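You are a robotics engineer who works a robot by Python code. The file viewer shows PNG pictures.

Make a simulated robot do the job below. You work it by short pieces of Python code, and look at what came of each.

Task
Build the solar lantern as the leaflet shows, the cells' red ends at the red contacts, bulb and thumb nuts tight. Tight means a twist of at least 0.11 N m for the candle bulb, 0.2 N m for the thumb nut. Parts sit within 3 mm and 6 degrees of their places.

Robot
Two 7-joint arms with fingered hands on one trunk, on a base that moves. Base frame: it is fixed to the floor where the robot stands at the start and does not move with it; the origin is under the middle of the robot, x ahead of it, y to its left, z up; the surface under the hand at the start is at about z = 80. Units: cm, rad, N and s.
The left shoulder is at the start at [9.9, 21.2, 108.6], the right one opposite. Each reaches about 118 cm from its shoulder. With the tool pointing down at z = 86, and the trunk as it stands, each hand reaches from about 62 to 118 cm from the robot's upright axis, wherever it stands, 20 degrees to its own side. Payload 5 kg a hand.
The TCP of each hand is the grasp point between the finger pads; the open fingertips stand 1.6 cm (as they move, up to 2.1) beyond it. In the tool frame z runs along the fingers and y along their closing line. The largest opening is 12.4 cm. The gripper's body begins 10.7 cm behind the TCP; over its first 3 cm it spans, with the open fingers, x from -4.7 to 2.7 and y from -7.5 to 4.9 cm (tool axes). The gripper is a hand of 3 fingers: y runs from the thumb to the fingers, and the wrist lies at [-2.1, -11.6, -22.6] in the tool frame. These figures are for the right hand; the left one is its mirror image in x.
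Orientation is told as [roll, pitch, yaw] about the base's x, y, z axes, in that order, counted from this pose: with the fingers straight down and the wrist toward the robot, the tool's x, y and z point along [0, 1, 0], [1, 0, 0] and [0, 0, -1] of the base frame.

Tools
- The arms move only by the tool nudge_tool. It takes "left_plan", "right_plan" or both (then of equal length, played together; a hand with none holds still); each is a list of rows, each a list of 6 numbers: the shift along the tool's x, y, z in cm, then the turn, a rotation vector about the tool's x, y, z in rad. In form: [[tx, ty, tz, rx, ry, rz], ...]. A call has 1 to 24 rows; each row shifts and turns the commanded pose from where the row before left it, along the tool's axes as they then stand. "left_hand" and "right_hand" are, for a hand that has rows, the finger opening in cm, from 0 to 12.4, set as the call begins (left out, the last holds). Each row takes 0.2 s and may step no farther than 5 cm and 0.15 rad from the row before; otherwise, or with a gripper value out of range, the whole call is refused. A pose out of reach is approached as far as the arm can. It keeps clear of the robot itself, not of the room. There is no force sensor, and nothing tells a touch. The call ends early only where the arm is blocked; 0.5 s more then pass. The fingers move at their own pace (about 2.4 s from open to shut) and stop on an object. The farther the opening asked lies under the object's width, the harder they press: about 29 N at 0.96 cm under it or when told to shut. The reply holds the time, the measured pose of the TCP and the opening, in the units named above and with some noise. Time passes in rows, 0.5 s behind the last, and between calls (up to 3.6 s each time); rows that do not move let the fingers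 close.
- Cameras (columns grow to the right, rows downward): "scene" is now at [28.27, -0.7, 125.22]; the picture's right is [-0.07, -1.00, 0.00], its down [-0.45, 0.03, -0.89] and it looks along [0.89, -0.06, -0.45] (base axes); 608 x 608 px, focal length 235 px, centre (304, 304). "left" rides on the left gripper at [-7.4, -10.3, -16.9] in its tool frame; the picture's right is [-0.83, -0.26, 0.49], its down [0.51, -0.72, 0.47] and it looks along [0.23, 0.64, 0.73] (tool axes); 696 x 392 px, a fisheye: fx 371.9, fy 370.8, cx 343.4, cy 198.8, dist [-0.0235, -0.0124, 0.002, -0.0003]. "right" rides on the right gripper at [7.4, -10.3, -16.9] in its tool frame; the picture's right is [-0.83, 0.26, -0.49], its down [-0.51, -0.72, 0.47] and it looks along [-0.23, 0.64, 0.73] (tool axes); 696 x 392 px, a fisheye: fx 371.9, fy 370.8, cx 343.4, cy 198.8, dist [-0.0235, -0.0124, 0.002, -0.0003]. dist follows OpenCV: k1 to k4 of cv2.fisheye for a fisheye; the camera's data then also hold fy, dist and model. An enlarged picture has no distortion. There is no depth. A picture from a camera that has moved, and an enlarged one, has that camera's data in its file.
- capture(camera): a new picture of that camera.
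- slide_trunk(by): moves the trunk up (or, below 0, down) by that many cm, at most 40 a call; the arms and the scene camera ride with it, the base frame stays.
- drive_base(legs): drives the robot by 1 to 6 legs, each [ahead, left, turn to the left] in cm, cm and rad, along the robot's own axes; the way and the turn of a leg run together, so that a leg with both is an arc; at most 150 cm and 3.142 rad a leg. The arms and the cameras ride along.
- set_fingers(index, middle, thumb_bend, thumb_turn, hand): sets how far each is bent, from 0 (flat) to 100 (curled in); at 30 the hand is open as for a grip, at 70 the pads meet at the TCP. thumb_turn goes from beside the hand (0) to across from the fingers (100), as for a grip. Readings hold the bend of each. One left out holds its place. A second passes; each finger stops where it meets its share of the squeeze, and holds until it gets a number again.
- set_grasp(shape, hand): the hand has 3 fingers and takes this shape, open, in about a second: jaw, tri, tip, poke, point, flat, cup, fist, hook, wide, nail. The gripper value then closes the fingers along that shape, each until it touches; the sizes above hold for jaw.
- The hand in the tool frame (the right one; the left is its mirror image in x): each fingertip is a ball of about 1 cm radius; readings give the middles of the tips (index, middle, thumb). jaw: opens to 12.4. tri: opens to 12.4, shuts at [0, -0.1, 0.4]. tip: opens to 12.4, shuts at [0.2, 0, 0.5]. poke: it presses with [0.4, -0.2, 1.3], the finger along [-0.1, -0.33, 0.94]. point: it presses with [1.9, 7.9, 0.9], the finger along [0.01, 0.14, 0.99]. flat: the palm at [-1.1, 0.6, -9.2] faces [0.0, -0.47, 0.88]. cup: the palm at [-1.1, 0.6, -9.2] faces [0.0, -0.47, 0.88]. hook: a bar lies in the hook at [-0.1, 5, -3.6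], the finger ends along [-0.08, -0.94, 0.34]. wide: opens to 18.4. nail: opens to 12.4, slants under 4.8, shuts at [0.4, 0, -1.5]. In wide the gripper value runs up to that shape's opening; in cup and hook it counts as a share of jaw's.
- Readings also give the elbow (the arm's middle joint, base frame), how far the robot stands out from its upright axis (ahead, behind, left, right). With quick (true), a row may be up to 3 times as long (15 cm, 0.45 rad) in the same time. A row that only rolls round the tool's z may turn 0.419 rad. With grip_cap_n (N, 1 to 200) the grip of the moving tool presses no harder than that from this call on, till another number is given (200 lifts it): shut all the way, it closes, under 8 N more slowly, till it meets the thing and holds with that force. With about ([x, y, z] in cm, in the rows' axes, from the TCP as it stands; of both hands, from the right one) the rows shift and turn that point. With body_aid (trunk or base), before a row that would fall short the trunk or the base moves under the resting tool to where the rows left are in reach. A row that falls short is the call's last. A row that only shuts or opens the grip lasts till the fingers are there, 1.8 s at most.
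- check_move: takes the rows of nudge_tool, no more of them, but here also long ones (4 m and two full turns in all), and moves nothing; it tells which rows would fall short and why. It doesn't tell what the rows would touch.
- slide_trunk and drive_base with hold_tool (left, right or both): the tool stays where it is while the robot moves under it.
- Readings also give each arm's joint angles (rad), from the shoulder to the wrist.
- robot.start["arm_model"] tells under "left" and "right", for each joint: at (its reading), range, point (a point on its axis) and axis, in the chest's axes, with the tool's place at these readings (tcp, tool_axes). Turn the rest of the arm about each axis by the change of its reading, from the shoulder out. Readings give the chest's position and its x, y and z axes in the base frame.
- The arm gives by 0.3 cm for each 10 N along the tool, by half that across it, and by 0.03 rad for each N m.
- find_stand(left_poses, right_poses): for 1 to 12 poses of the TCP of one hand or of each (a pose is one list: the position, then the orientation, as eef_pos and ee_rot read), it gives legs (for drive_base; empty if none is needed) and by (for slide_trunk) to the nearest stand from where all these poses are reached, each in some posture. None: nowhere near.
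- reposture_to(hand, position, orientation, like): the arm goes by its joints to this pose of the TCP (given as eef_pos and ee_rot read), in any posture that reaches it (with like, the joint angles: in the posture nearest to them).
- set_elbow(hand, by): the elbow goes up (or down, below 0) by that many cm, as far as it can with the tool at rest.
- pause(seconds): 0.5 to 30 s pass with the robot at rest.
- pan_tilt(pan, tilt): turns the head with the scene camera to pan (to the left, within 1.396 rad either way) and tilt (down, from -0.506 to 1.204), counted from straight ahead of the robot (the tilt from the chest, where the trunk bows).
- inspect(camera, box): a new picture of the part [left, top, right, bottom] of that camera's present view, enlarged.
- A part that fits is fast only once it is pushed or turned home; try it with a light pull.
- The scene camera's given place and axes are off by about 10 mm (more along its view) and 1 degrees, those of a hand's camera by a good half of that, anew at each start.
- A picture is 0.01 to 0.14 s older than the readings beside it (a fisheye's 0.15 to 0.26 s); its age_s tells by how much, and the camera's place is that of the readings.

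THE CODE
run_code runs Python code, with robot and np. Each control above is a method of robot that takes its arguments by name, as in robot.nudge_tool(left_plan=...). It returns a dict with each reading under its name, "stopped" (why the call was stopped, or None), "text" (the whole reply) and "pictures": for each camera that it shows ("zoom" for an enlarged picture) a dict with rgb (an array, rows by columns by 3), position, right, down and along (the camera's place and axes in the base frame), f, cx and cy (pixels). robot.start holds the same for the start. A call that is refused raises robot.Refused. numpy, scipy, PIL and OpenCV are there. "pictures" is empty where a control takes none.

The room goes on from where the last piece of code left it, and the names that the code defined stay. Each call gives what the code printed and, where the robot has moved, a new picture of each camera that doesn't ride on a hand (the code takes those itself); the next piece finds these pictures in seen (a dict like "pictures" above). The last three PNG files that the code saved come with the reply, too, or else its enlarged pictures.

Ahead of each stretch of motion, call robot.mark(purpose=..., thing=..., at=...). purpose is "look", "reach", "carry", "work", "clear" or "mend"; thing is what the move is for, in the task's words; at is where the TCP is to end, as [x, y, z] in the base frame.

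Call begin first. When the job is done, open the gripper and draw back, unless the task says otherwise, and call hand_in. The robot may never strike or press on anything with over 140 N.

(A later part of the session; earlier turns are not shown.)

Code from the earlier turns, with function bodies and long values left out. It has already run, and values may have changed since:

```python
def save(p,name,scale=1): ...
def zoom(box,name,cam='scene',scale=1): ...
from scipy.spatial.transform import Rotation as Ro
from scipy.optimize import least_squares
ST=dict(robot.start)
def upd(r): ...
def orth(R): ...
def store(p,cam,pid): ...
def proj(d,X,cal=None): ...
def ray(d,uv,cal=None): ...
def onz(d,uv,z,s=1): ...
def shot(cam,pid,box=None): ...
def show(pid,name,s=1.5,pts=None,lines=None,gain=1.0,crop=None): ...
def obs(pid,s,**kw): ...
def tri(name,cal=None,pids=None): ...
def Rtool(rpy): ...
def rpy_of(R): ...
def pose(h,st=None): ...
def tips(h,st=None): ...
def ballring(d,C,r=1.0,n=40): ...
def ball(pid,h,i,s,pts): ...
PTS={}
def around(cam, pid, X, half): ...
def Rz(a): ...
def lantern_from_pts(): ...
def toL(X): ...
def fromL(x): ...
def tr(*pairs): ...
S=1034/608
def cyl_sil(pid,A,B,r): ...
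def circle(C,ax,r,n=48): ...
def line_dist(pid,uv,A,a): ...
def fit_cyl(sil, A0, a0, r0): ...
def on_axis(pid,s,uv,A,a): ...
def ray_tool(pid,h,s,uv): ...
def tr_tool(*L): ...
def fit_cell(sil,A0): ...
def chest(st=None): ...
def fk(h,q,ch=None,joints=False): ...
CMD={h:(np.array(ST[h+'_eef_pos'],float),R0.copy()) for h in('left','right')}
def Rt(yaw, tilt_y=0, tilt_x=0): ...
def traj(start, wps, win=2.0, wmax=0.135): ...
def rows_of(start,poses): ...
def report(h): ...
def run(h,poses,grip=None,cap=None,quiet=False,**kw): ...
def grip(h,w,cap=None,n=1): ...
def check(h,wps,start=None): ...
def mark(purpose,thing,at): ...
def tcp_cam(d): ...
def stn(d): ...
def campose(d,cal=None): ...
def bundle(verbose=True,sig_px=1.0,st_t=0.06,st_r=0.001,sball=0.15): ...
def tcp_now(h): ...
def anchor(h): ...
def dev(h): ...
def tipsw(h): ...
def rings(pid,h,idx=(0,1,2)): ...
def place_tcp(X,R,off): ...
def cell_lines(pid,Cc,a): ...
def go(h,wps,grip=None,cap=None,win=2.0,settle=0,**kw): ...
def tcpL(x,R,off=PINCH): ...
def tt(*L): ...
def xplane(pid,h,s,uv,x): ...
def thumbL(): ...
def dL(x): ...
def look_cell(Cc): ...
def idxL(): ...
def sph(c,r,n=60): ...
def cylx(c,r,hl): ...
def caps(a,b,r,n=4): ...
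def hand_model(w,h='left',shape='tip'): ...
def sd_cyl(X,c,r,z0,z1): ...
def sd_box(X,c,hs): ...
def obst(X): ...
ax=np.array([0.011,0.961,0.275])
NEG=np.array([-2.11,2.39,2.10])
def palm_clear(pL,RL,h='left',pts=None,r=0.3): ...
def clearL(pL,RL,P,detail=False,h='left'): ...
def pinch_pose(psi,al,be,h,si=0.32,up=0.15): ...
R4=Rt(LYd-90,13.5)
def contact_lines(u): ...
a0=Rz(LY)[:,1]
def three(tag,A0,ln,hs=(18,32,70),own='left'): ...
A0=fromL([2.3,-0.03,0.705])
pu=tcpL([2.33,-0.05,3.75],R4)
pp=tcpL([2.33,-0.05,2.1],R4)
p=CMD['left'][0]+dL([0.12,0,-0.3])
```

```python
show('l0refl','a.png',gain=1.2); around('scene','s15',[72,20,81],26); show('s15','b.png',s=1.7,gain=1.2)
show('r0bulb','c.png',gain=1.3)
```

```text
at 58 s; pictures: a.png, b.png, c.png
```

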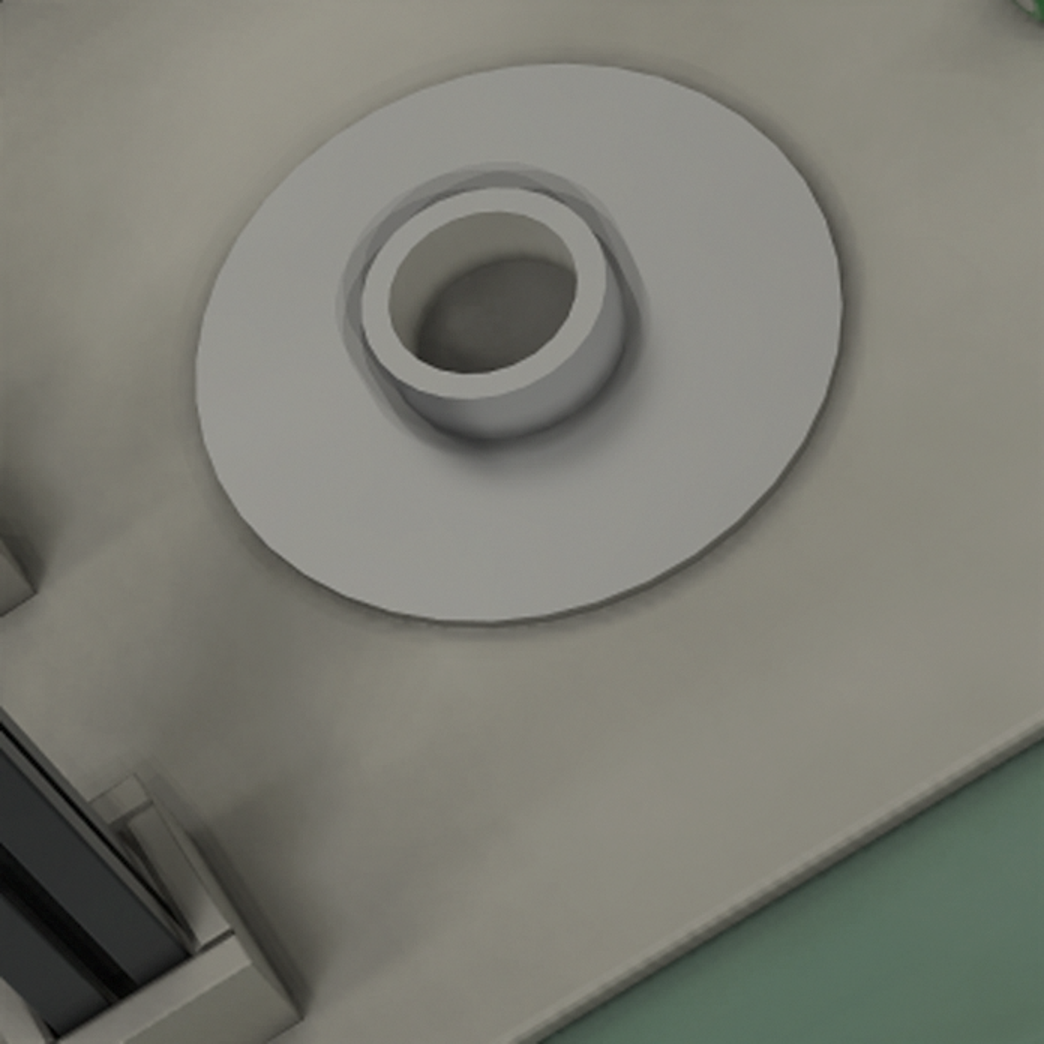

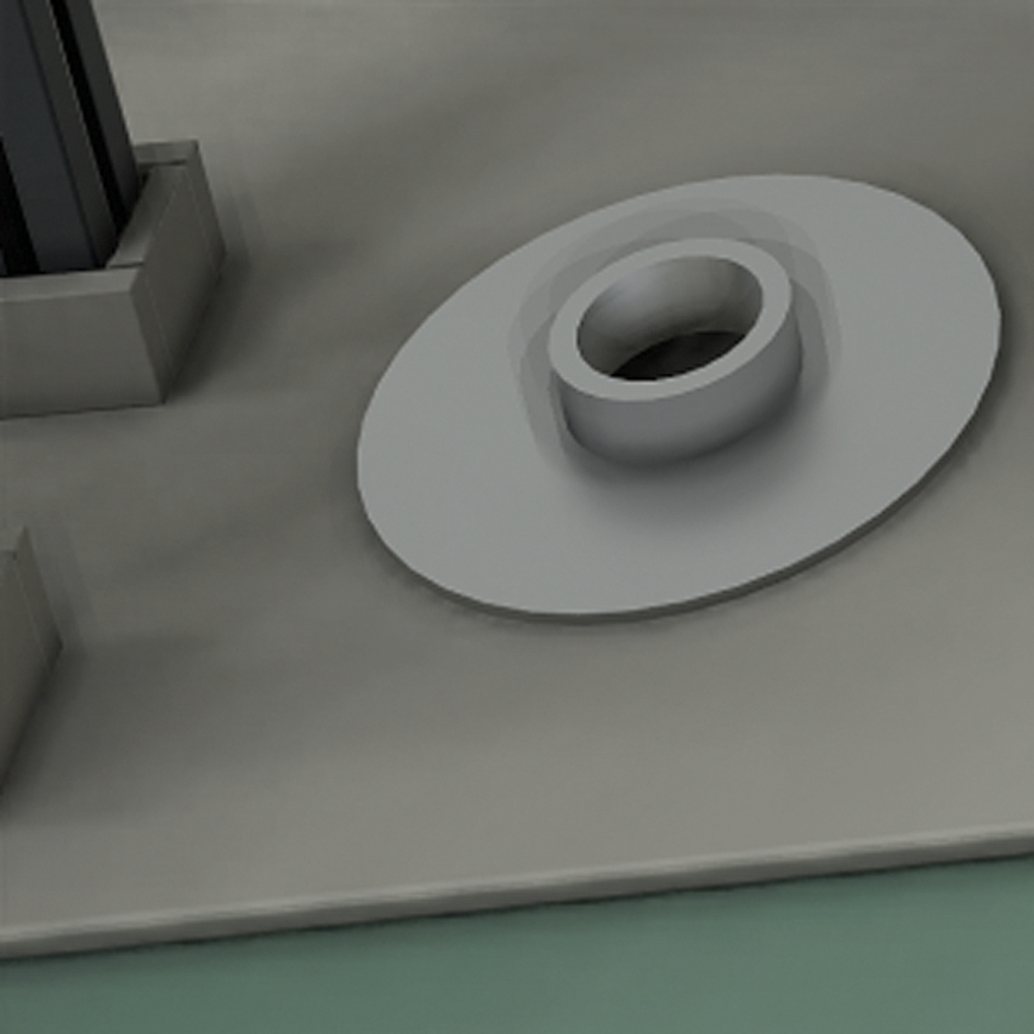

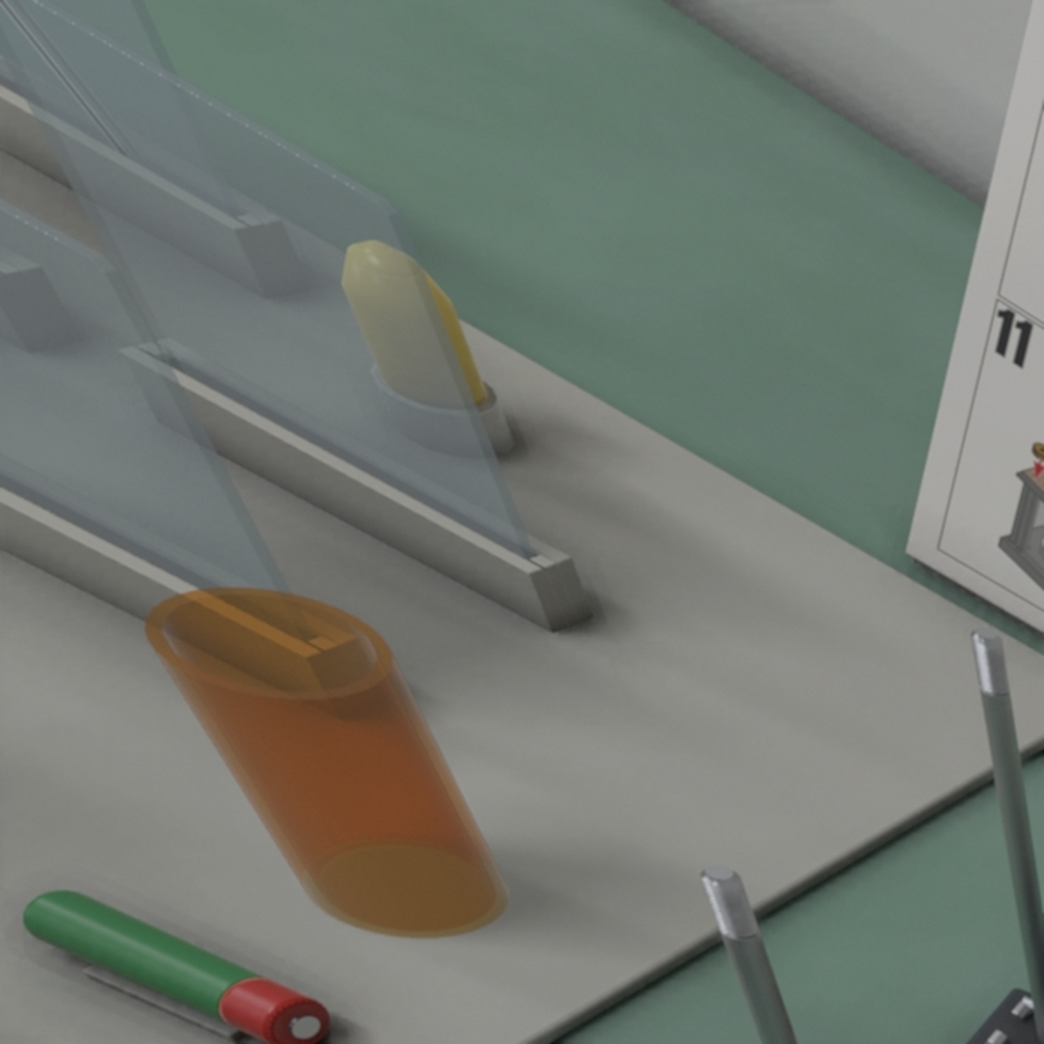

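```python
def fit_circle(pts,C0,r0,z=None,tilt=False):
    # pts: list of (pid,scale,[px]); horizontal circle unless tilt
    def un(x): 
        n=np.array([x[4],x[5],1.]) if tilt else np.array([0,0,1.]); return np.array([x[0],x[1],x[2] if z is None else z]),x[3],n/np.linalg.norm(n)
    def f(x):
        C,r,n=un(x); out=[]
        for p,s,L in pts:
            for uv in L:
                o,v=ray(p,np.array(uv,float)/s); X=o+v*np.dot(C-o,n)/np.dot(v,n); d=X-C; e=d/np.linalg.norm(d)
                t=np.cross(n,e); m=np.cross(v,t); m/=np.linalg.norm(m); out.append((np.linalg.norm(d)-r)*abs(np.dot(m,e)))
        return np.r_[out,1e-4*(x[2]-C0[2]),1e-4*x[4],1e-4*x[5]]
    q=least_squares(f,[*C0,r0,0,0]); C,r,n=un(q.x); return C,r,n,float(np.sqrt(np.mean(q.fun[:-3]**2)))
col=fit_circle([('l0refl',1.5,[(362,305),(500,187),(607,278),(470,398),(400,230),(565,358)]),('s15',S,[(550,355),(710,238),(791,292),(635,401),(610,272),(740,365)])],[72.7,20,81.6],1.45)
inn=fit_circle([('l0refl',1.5,[(388,303),(498,211),(578,280),(470,374)]),('s15',S,[(577,343),(705,255),(762,295),(640,381)])],[72.7,20,81.6],1.15)
dis=fit_circle([('l0refl',1.5,[(196,380),(560,63),(843,300),(485,621),(300,163),(745,517)]),('s15',S,[(357,460),(785,174),(1001,315),(580,614),(500,262),(880,515)])],[72.7,20,80.6],3.7)
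print(col,inn,dis,sep='\n')
REF=np.array([*((col[0]+dis[0])[:2]/2),80.46])
# joint search: grasp and insertion poses of the right hand, in the first lantern frame (z from the corner plane)
Po=hand_model(2.3,'right'); Pc=hand_model(1.45,'right'); res=[]
for psi in(8,14,20):
  for al in(0,2,4,6,8):
    for be in(0,5,10):
      pL,RL,s=pinch_pose(psi,al,be,'right'); cg=min(clearL(pL,RL,Po,h='right'),clearL(pL,RL,Pc,h='right'))
      for lam in(9,12):
        Q=Ro.from_euler('x',-lam,degrees=True).as_matrix(); N2=np.array([-2.23,2.46,1.95])
        p2=N2+Q@(pL-NEG); R2_=Q@RL; ci=clearL(p2,R2_,Pc,True,'right'); k=min(ci,key=lambda n:ci[n][0])
        res.append((min(cg,ci[k][0]),cg,(k,ci[k]),psi,al,be,lam))
res.sort(key=lambda r:-r[0])
for lam in(9,12):
    for r in [r for r in res if r[-1]==lam][:4]: print(r)
```

```text
(array([74.583, 18.664, 81.698]), np.float64(1.4901217084768599), array([0., 0., 1.]), 0.022153890279349893)
(array([74.552, 18.672, 81.751]), np.float64(1.1589444790747476), array([0., 0., 1.]), 0.008036907823460865)
(array([74.57 , 18.661, 80.608]), np.float64(4.0203568011911), array([0., 0., 1.]), 0.011674426438232941)
(-0.09, -0.05, ('palm', (-0.09, 'rod')), 8, 6, 0, 9)
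(-0.11, -0.11, ('itip', (0.15, 'peg')), 20, 4, 5, 9)
(-0.13, -0.02, ('tbase', (-0.13, 'rod')), 8, 6, 5, 9)
(-0.16, -0.16, ('palm', (-0.13, 'rod')), 14, 4, 5, 9)
(-0.26, -0.26, ('palm', (0.09, 'rod')), 20, 6, 5, 12)
(-0.33, 0.09, ('palm', (-0.33, 'rod')), 8, 6, 10, 12)
(-0.33, -0.08, ('palm', (-0.33, 'rod')), 8, 8, 10, 12)
(-0.33, -0.33, ('palm', (-0.3, 'rod')), 14, 6, 0, 12)
at 58 s; pictures: none, as the robot has not moved
```

```python
Po=hand_model(2.1); Pc=hand_model(1.45); res=[]
for psi in(10,14,18,22):
  for al in(1,3,5,7):
    for be in(0,4,8,12):
      for up in(0.2,0.4):
        pL,RL,s=pinch_pose(psi,al,be,'left',0.33,up)
        res.append((min(clearL(pL-RL[:,1]*0.15,RL,Po),clearL(pL,RL,Pc)),psi,al,be,up))
res.sort(reverse=True)
for r in res[:6]:
    pL,RL,s=pinch_pose(*r[1:4],'left',0.33,r[4]); print(r,round(s,2),clearL(pL,RL,Pc,True))
r=res[0]; pL,RL,s=pinch_pose(*r[1:4],'left',0.33,r[4])
for dz in(0,1,2,4,6,8,10,12):
    d=clearL(pL-RL[:,1]*0.15+[0,0,dz],RL,Po,True); k=min(d,key=lambda n:d[n][0]); print(dz,k,d[k])
```

```text
(0.07, 22, 3, 8, 0.4) 0.91 {'itip': (0.12, 'socket'), 'idist': (0.07, 'socket'), 'iprox': (0.59, 'socket'), 'ttip': (0.62, 'peg'), 'tdist': (0.78, 'peg'), 'tbase': (2.35, 'rod'), 'mid': (1.09, 'rod'), 'palm': (0.12, 'rod')}
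(0.07, 18, 5, 4, 0.4) 0.83 {'itip': (0.07, 'socket'), 'idist': (0.08, 'socket'), 'iprox': (0.55, 'socket'), 'ttip': (0.49, 'peg'), 'tdist': (0.68, 'peg'), 'tbase': (1.85, 'rod'), 'mid': (1.75, 'rod'), 'palm': (0.16, 'rod')}
(0.06, 22, 7, 0, 0.4) 0.98 {'itip': (0.06, 'socket'), 'idist': (0.07, 'socket'), 'iprox': (0.56, 'socket'), 'ttip': (0.44, 'peg'), 'tdist': (0.62, 'peg'), 'tbase': (0.88, 'rod'), 'mid': (2.17, 'rod'), 'palm': (0.51, 'rod')}
(0.05, 22, 5, 4, 0.4) 0.95 {'itip': (0.09, 'socket'), 'idist': (0.05, 'socket'), 'iprox': (0.58, 'socket'), 'ttip': (0.54, 'peg'), 'tdist': (0.7, 'peg'), 'tbase': (1.59, 'rod'), 'mid': (1.76, 'rod'), 'palm': (0.28, 'rod')}
(0.05, 22, 5, 0, 0.4) 0.98 {'itip': (0.05, 'socket'), 'idist': (0.09, 'socket'), 'iprox': (0.6, 'socket'), 'ttip': (0.45, 'peg'), 'tdist': (0.63, 'peg'), 'tbase': (1.26, 'rod'), 'mid': (2.03, 'rod'), 'palm': (0.29, 'rod')}
(0.05, 14, 1, 8, 0.4) 0.67 {'itip': (0.09, 'socket'), 'idist': (0.07, 'socket'), 'iprox': (0.57, 'socket'), 'ttip': (0.63, 'peg'), 'tdist': (0.77, 'contact'), 'tbase': (1.54, 'rod'), 'mid': (0.9, 'rod'), 'palm': (0.11, 'rod')}
0 palm (0.12, 'rod')
1 itip (0.17, 'socket')
2 itip (0.5, 'socket')
4 itip (1.51, 'socket')
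6 mid (2.05, 'rod')
8 mid (2.08, 'rod')
10 tdist (2.55, 'rod')
12 ttip (2.89, 'rod')
at 58 s; pictures: none, as the robot has not moved
```

```python
LC0=np.array([81.997,-10.531,81.936]); LY0=np.radians(14.3315)
def fromOld(x): return LC0+np.array(x,float)@Rz(LY0).T
def toOld(X): return (np.array(X)-LC0)@Rz(LY0)
pL,RL,s=pinch_pose(15,3.5,5,'left',0.35,0.32); print(s,clearL(pL,RL,Pc,True))
G5=fromOld(pL); R5=Rz(LY0)@RL; H5=G5-R5[:,1]*0.15+[0,0,2.5]
pa,Ra=tcp_now('left'); free=pa+[0.1,0.05,-0.05]
p0=CMD['left'][0]
wps=[(p0+[0,0,3],R4,1.5),(p0+[-0.5,0,13.8],R4,4.0),([H5[0]+1.5,H5[1]-0.8,100.8],Rt(-25,8,2),4.0),([H5[0],H5[1],100.0],R5,4.0),(H5+[0,0,1.5],R5,2.5),(H5,R5,0.8)]
r=check('left',wps)
if 'every row is in reach' in r['text']:
    mark('mend','cell',H5)
    go('left',wps,grip=2.1,cap=15,settle=2); dev('left'); print(ST['left_fingertips'],toOld(tipsw('left')),ST['left_elbow'],ST['left_joint angles'])
    A0=fromOld(NEG+[0,-1,1])
    three('16',A0,lambda pid:rings(pid,'left',(0,2))+cell_lines(pid,fromOld(NEG-ax*2.525),Rz(LY0)@ax),hs=(22,40,80))
```

```text
0.749388761970447 {'itip': (0.05, 'socket'), 'idist': (0.02, 'socket'), 'iprox': (0.49, 'socket'), 'ttip': (0.46, 'peg'), 'tdist': (0.64, 'peg'), 'tbase': (2.19, 'rod'), 'mid': (1.53, 'rod'), 'palm': (0.02, 'rod')}
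24 every row is in reach
left fingertips at the last pose, as now bent (base frame): [[80.8, -8.6, 86.3], [79.0, -8.4, 92.8], [77.9, -10.1, 86.7]]
left t 64.8 pos [79.39 -9.3  86.99] err [-0.046  0.087 -0.143] rot err(deg) [ 0.305 -0.229 -0.258] w 2.27 stopped None
  dev left [79.426 -9.343 86.87 ] off [-0.01   0.045 -0.263] [ 0.21  -0.376 -0.196]
[[-0.19, 2.01, 0.54], [1.33, -0.43, -5.68], [-0.08, -2.1, 0.26]] [[-0.264  2.148  4.225]
 [-2.425  2.741 10.701]
 [-4.222  1.175  4.837]] [55.86, 27.29, 120.9] [2.496, 0.194, -1.902, 1.583, 1.333, -1.522, 1.876]
at 65 s; pictures: scene, a.png, b.png, c.png
```

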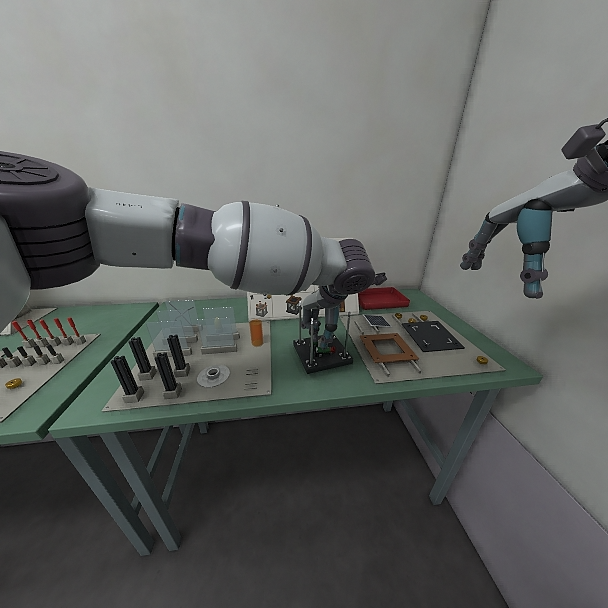

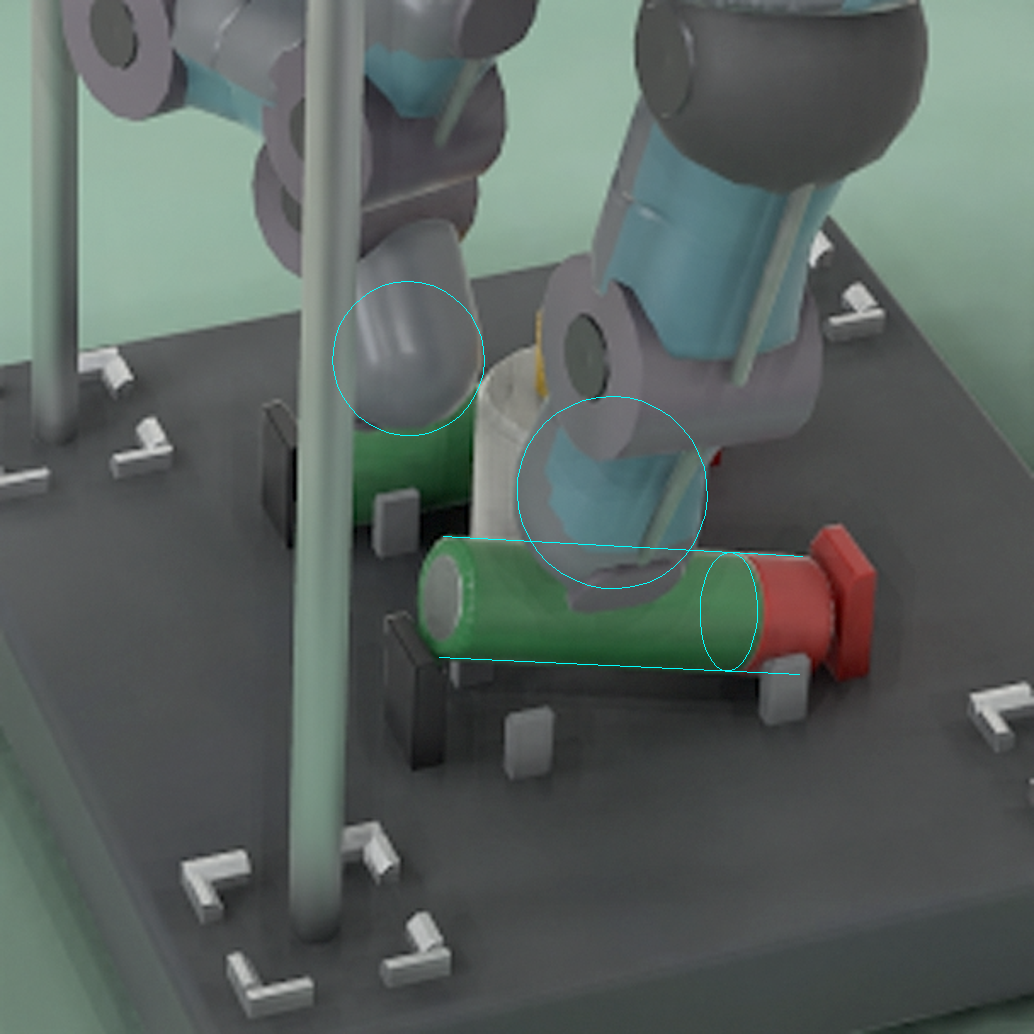

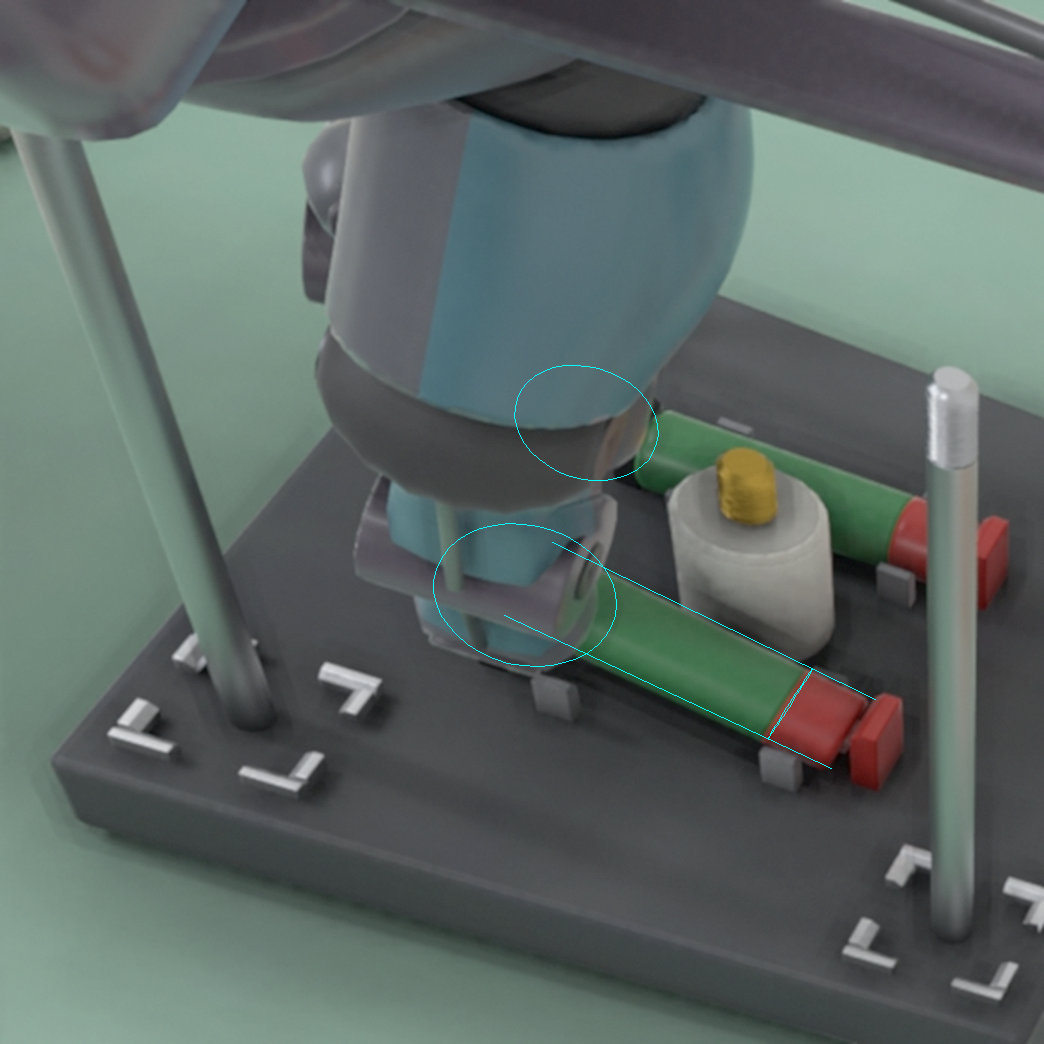

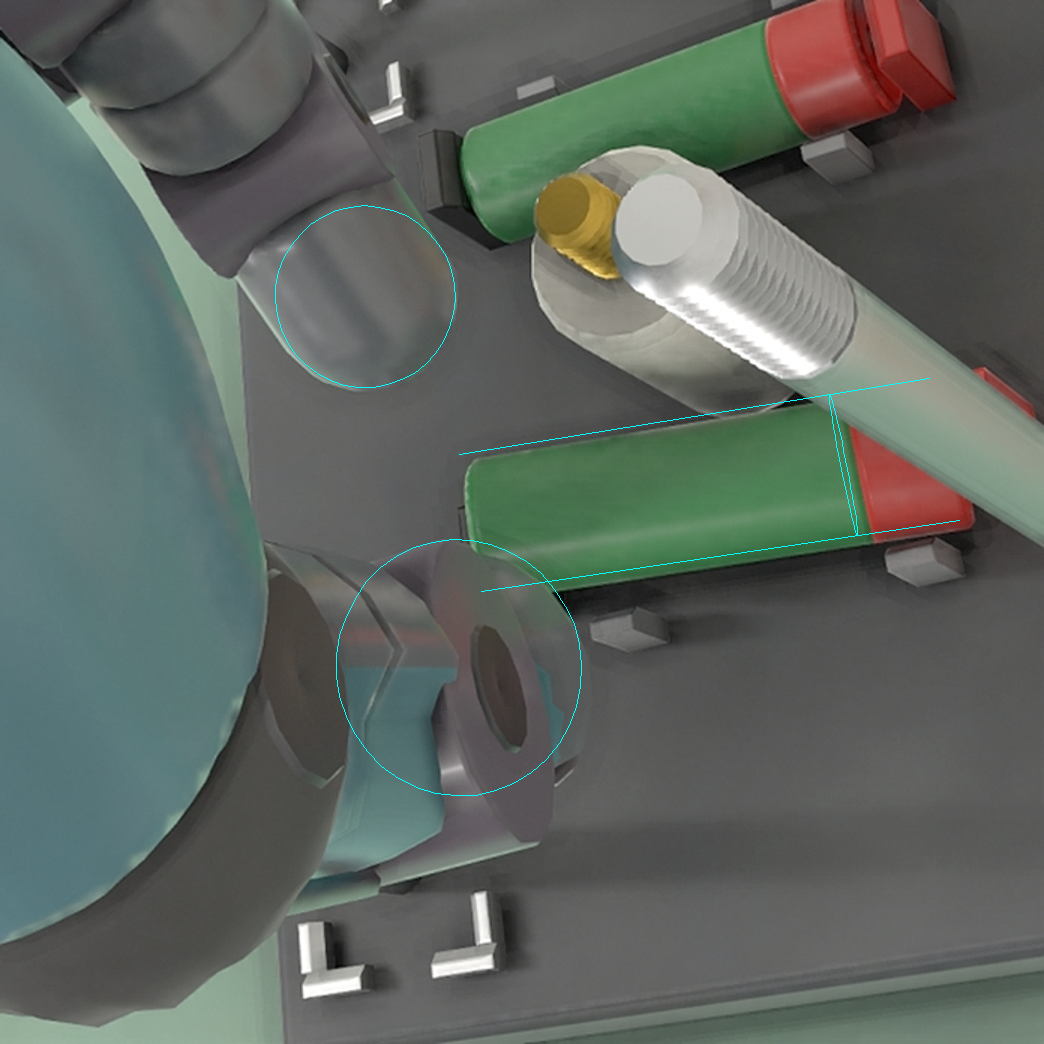

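```python
pg,Rg=tcp_now('left')
around('scene','s17',PTS['tNL']+[0,0,1],30); 
gl=[[pg+Rg@np.array([x,y,z]) for y in np.linspace(-7,4,2)] for x,z in((3.7,-11.2),(4.7,-11.2))]
show('s17','a.png',s=1.7,gain=1.5,lines=gl,pts={'tip+2.2':PTS['tNL']+[0,0,2.2]})
print('rod tip in tool after descent',Rg.T@(PTS['tNL']+[0,0,2.2]-pg))
around('right','r17',PTS['tNL']+[0,0,1],45); show('r17','b.png',gain=1.5,lines=gl,pts={'tip+2.2':PTS['tNL']+[0,0,2.2]})
```

```text
rod tip in tool after descent [  4.501  -2.78  -11.133]
at 65 s; pictures: a.png, b.png
```

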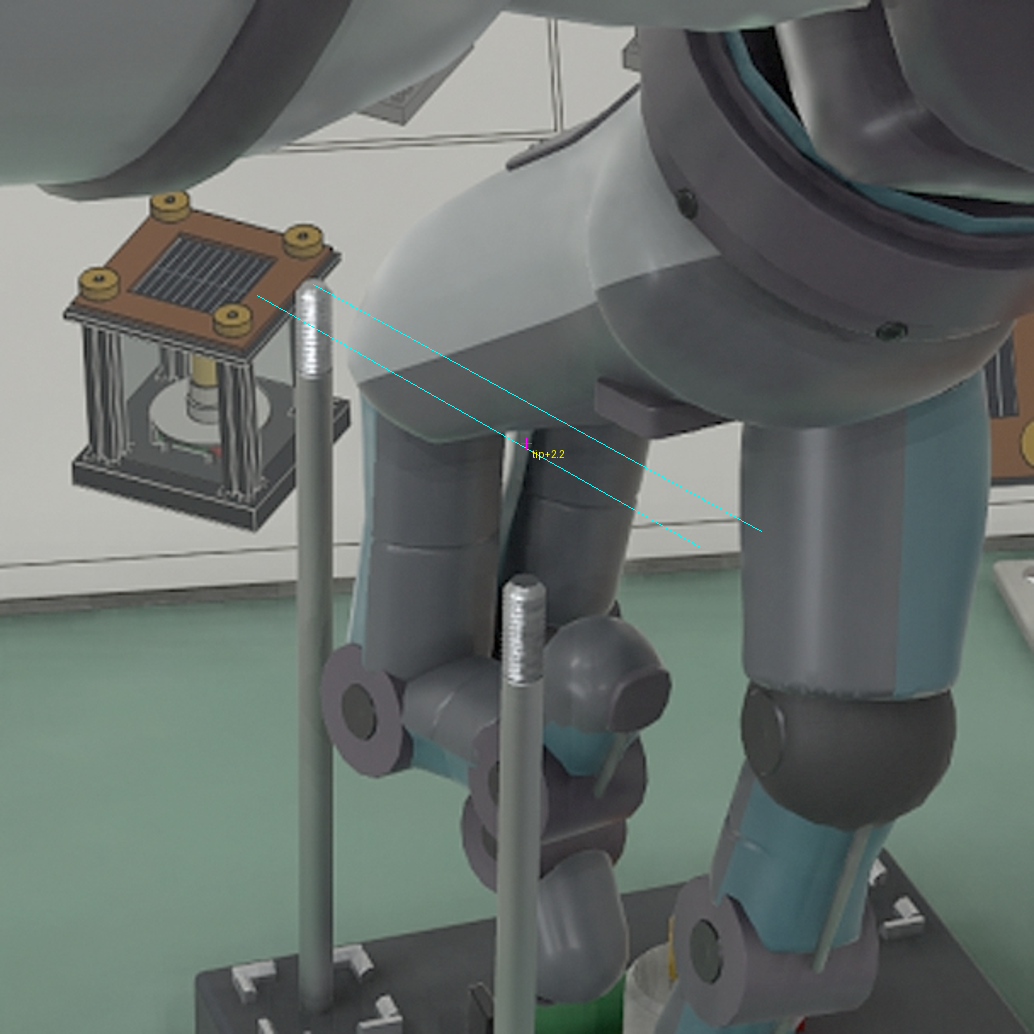

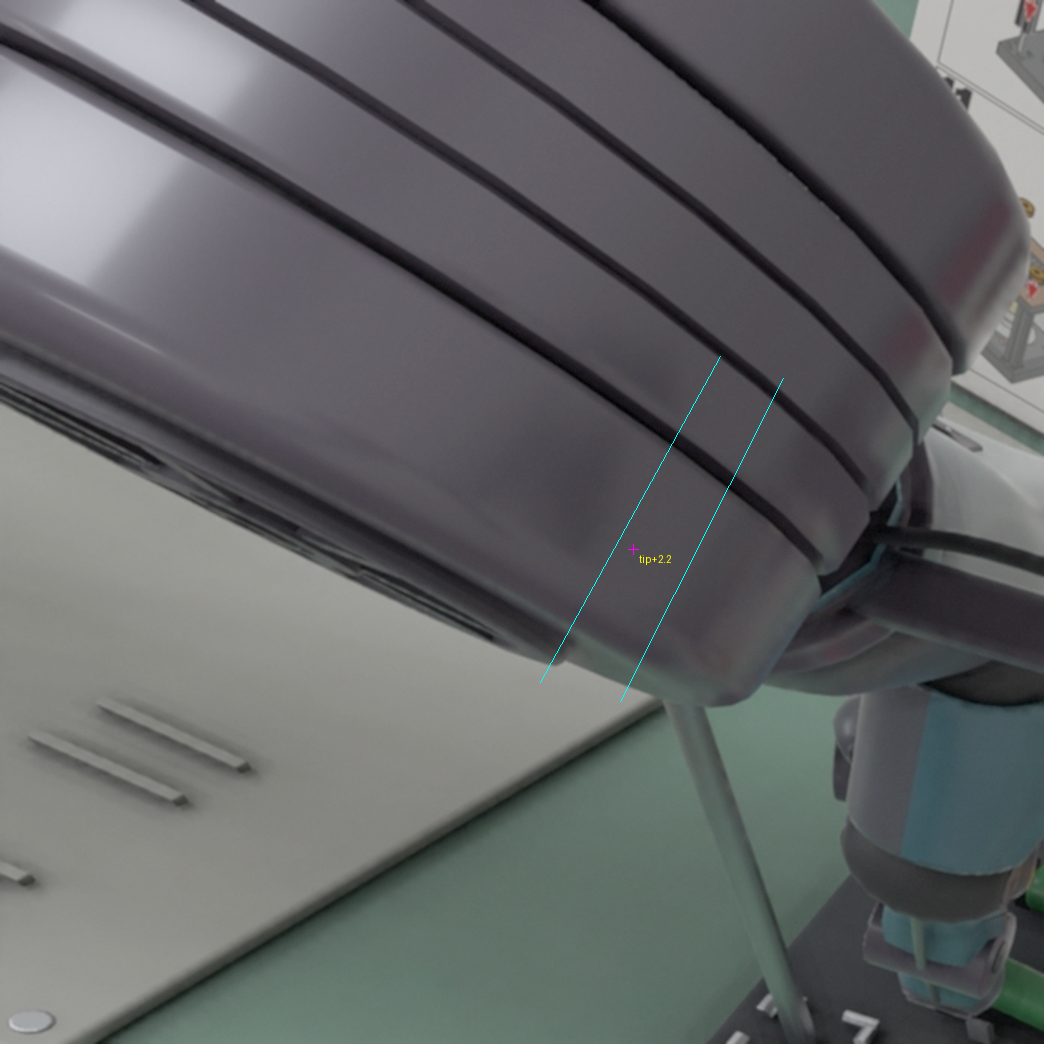

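```python
anchor('left')
pL,RL,s=pinch_pose(15,3.5,2,'left',0.35,0.22); R5=Rz(LY0)@RL; G5=fromOld(pL)-R5[:,1]*0.1
print(toOld(G5+np.array(ST['left_fingertips'])@R5.T))
mark('mend','cell',G5)
go('left',[(G5,R5,0.6)],win=1.0,settle=1); dev('left'); print(ST['left_fingertips'],toOld(tipsw('left')))
A0=fromOld(NEG+[0,-1,0])
three('17',A0,lambda pid:rings(pid,'left',(0,2)),hs=(20,40,70))
```

```text
anchor left [79.426 -9.343 86.87 ] shift [-0.01   0.045 -0.263] [ 0.21  -0.376 -0.196]
[[-0.213  2.096  1.966]
 [-2.652  2.615  8.348]
 [-4.193  1.116  2.395]]
left t 66.1 pos [79.21 -9.3  84.52] err [-0.252  0.095 -0.002] rot err(deg) [-0.08   0.36  -0.065] w 2.27 stopped None
  dev left [79.292 -9.404 84.65 ] off [-0.17  -0.009  0.128] [-0.199  0.327 -0.062]
[[-0.19, 2.01, 0.54], [1.33, -0.43, -5.68], [-0.08, -2.1, 0.26]] [[-0.384  2.126  2.08 ]
 [-2.781  2.66   8.477]
 [-4.362  1.152  2.537]]
at 66 s; pictures: scene, a.png, b.png, c.png
```

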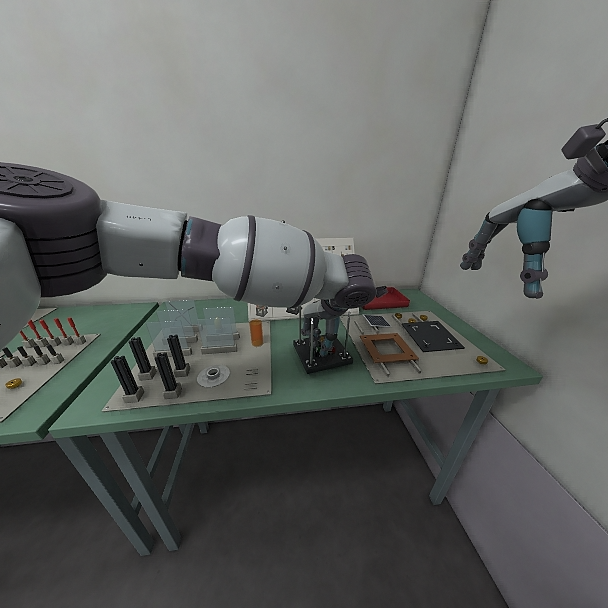

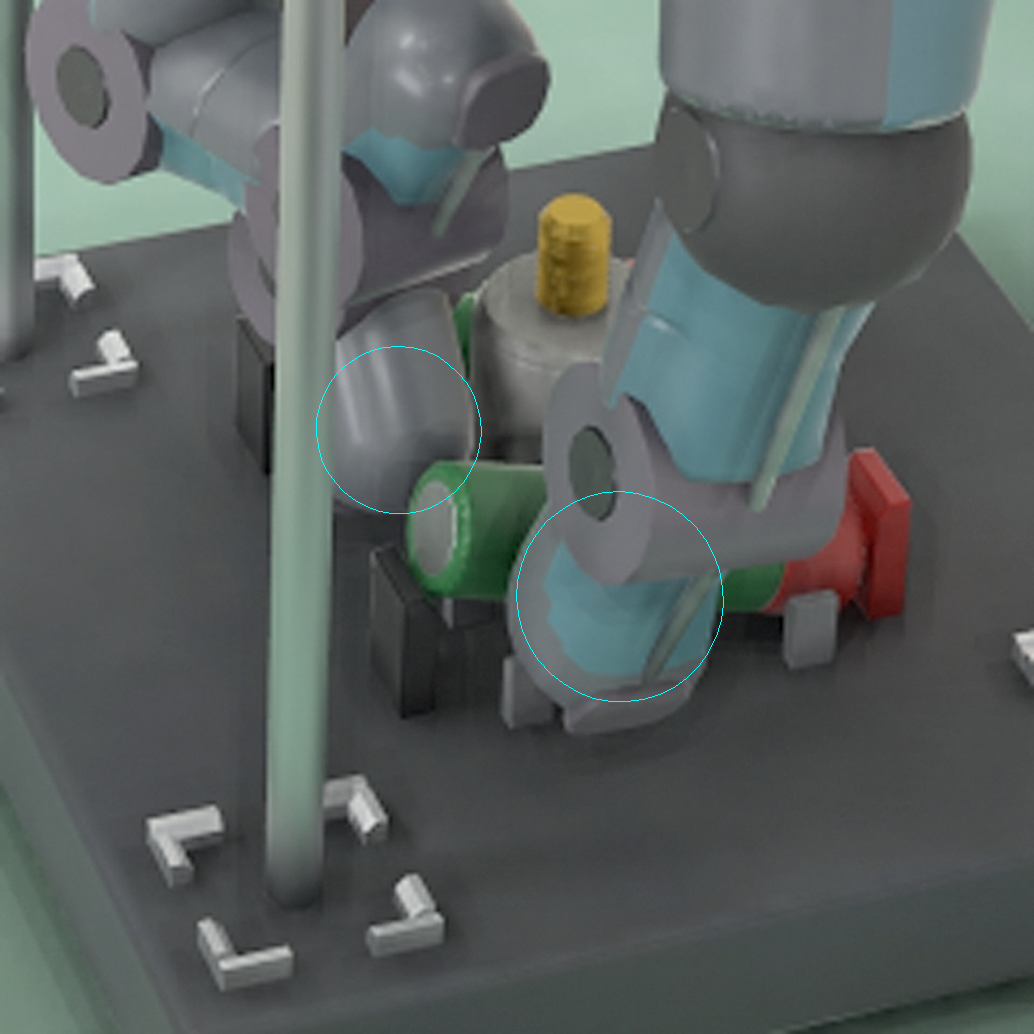

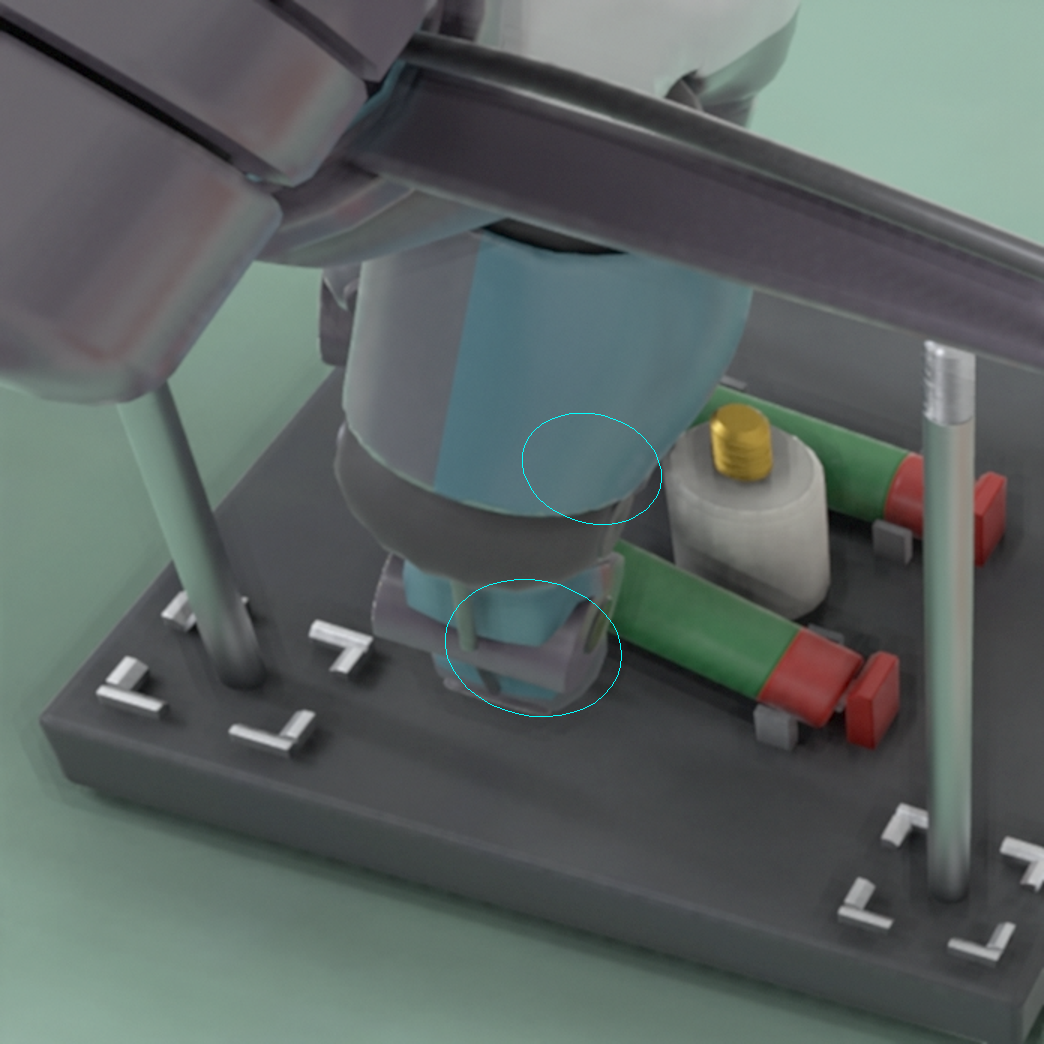

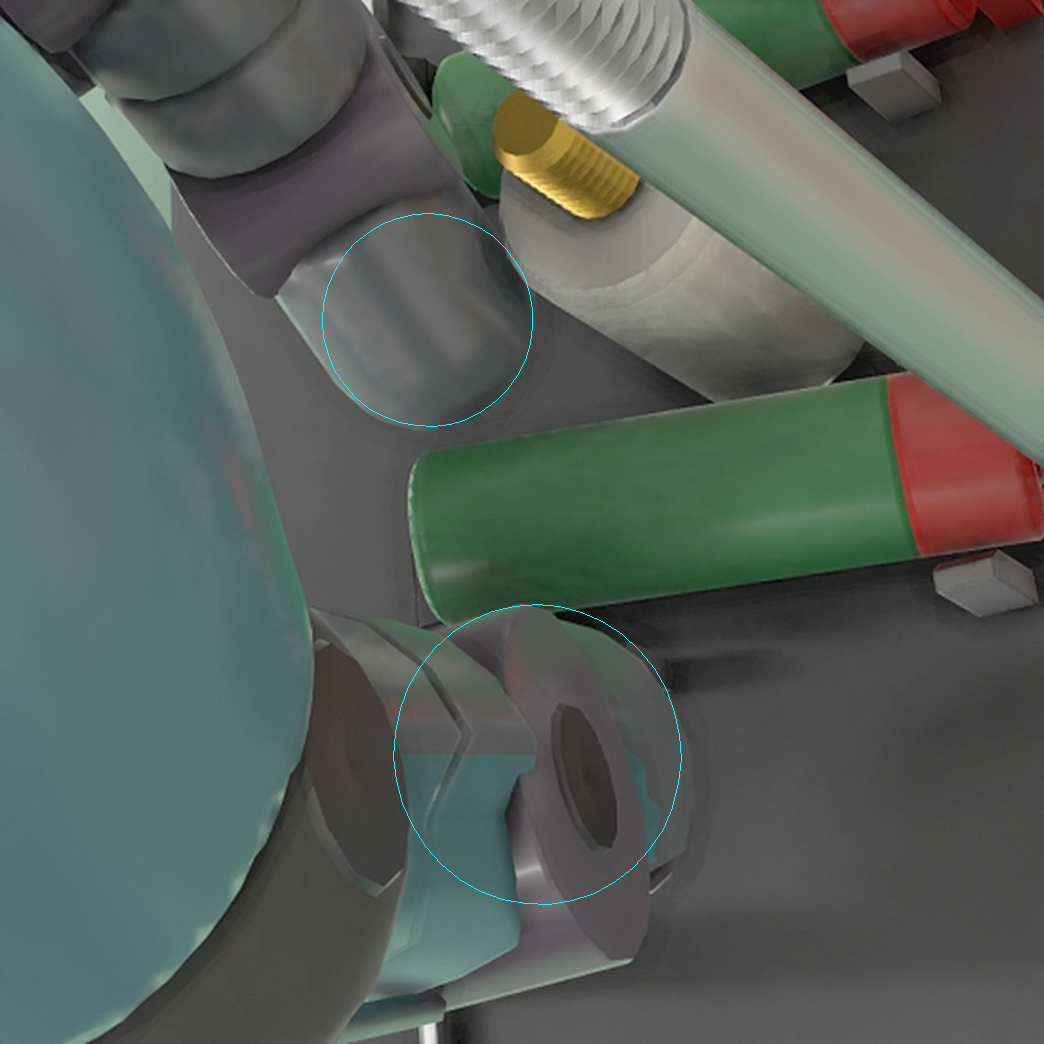

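```python
p=CMD['left'][0]+dL([0.17,-0.05,-0.1]); mark('mend','cell',p)
run('left',[(p,R5)],quiet=True); grip('left',0,cap=15); dev('left'); print(toOld(tipsw('left')))
if ST['left_width']>0.8:
    p2=p+dL([0,0.12,2.5]); mark('mend','cell',p2)
    go('left',[(p+dL([0,0.1,0.8]),R5,0.4),(p2,R5,0.8)],win=1.0,settle=1); dev('left'); print(ST['left_fingertips'])
three('18',fromOld(NEG+[0,-2,1.5]),lambda pid:rings(pid,'left',(0,2)),hs=(20,40,80))
```

```text
left t 68.1 pos [79.56 -9.3  84.56] err [-0.08   0.101  0.138] rot err(deg) [-0.18   0.304 -0.003] w 0.97 stopped None
  tips [[-0.35, 1.26, 0.5], [1.3, -0.3, -6.31], [0.02, -1.52, 0.35]] bend [67.0, 96.0, 67.0, 100.0]
  dev left [79.459 -9.318 84.533] off [-0.18   0.083  0.111] [-0.163  0.253  0.007]
[[-0.88   1.818  2.026]
 [-2.44   2.674  8.981]
 [-3.649  1.443  2.31 ]]
left t 69.7 pos [79.5  -9.22 86.98] err [-0.11   0.065  0.058] rot err(deg) [-0.18   0.304 -0.003] w 0.9 stopped None
  dev left [79.556 -9.225 87.119] off [-0.054  0.06   0.197] [-0.167  0.289 -0.073]
[[-0.35, 1.26, 0.5], [1.23, -0.3, -7.16], [0.02, -1.52, 0.35]]
at 70 s; pictures: scene, a.png, b.png, c.png
```

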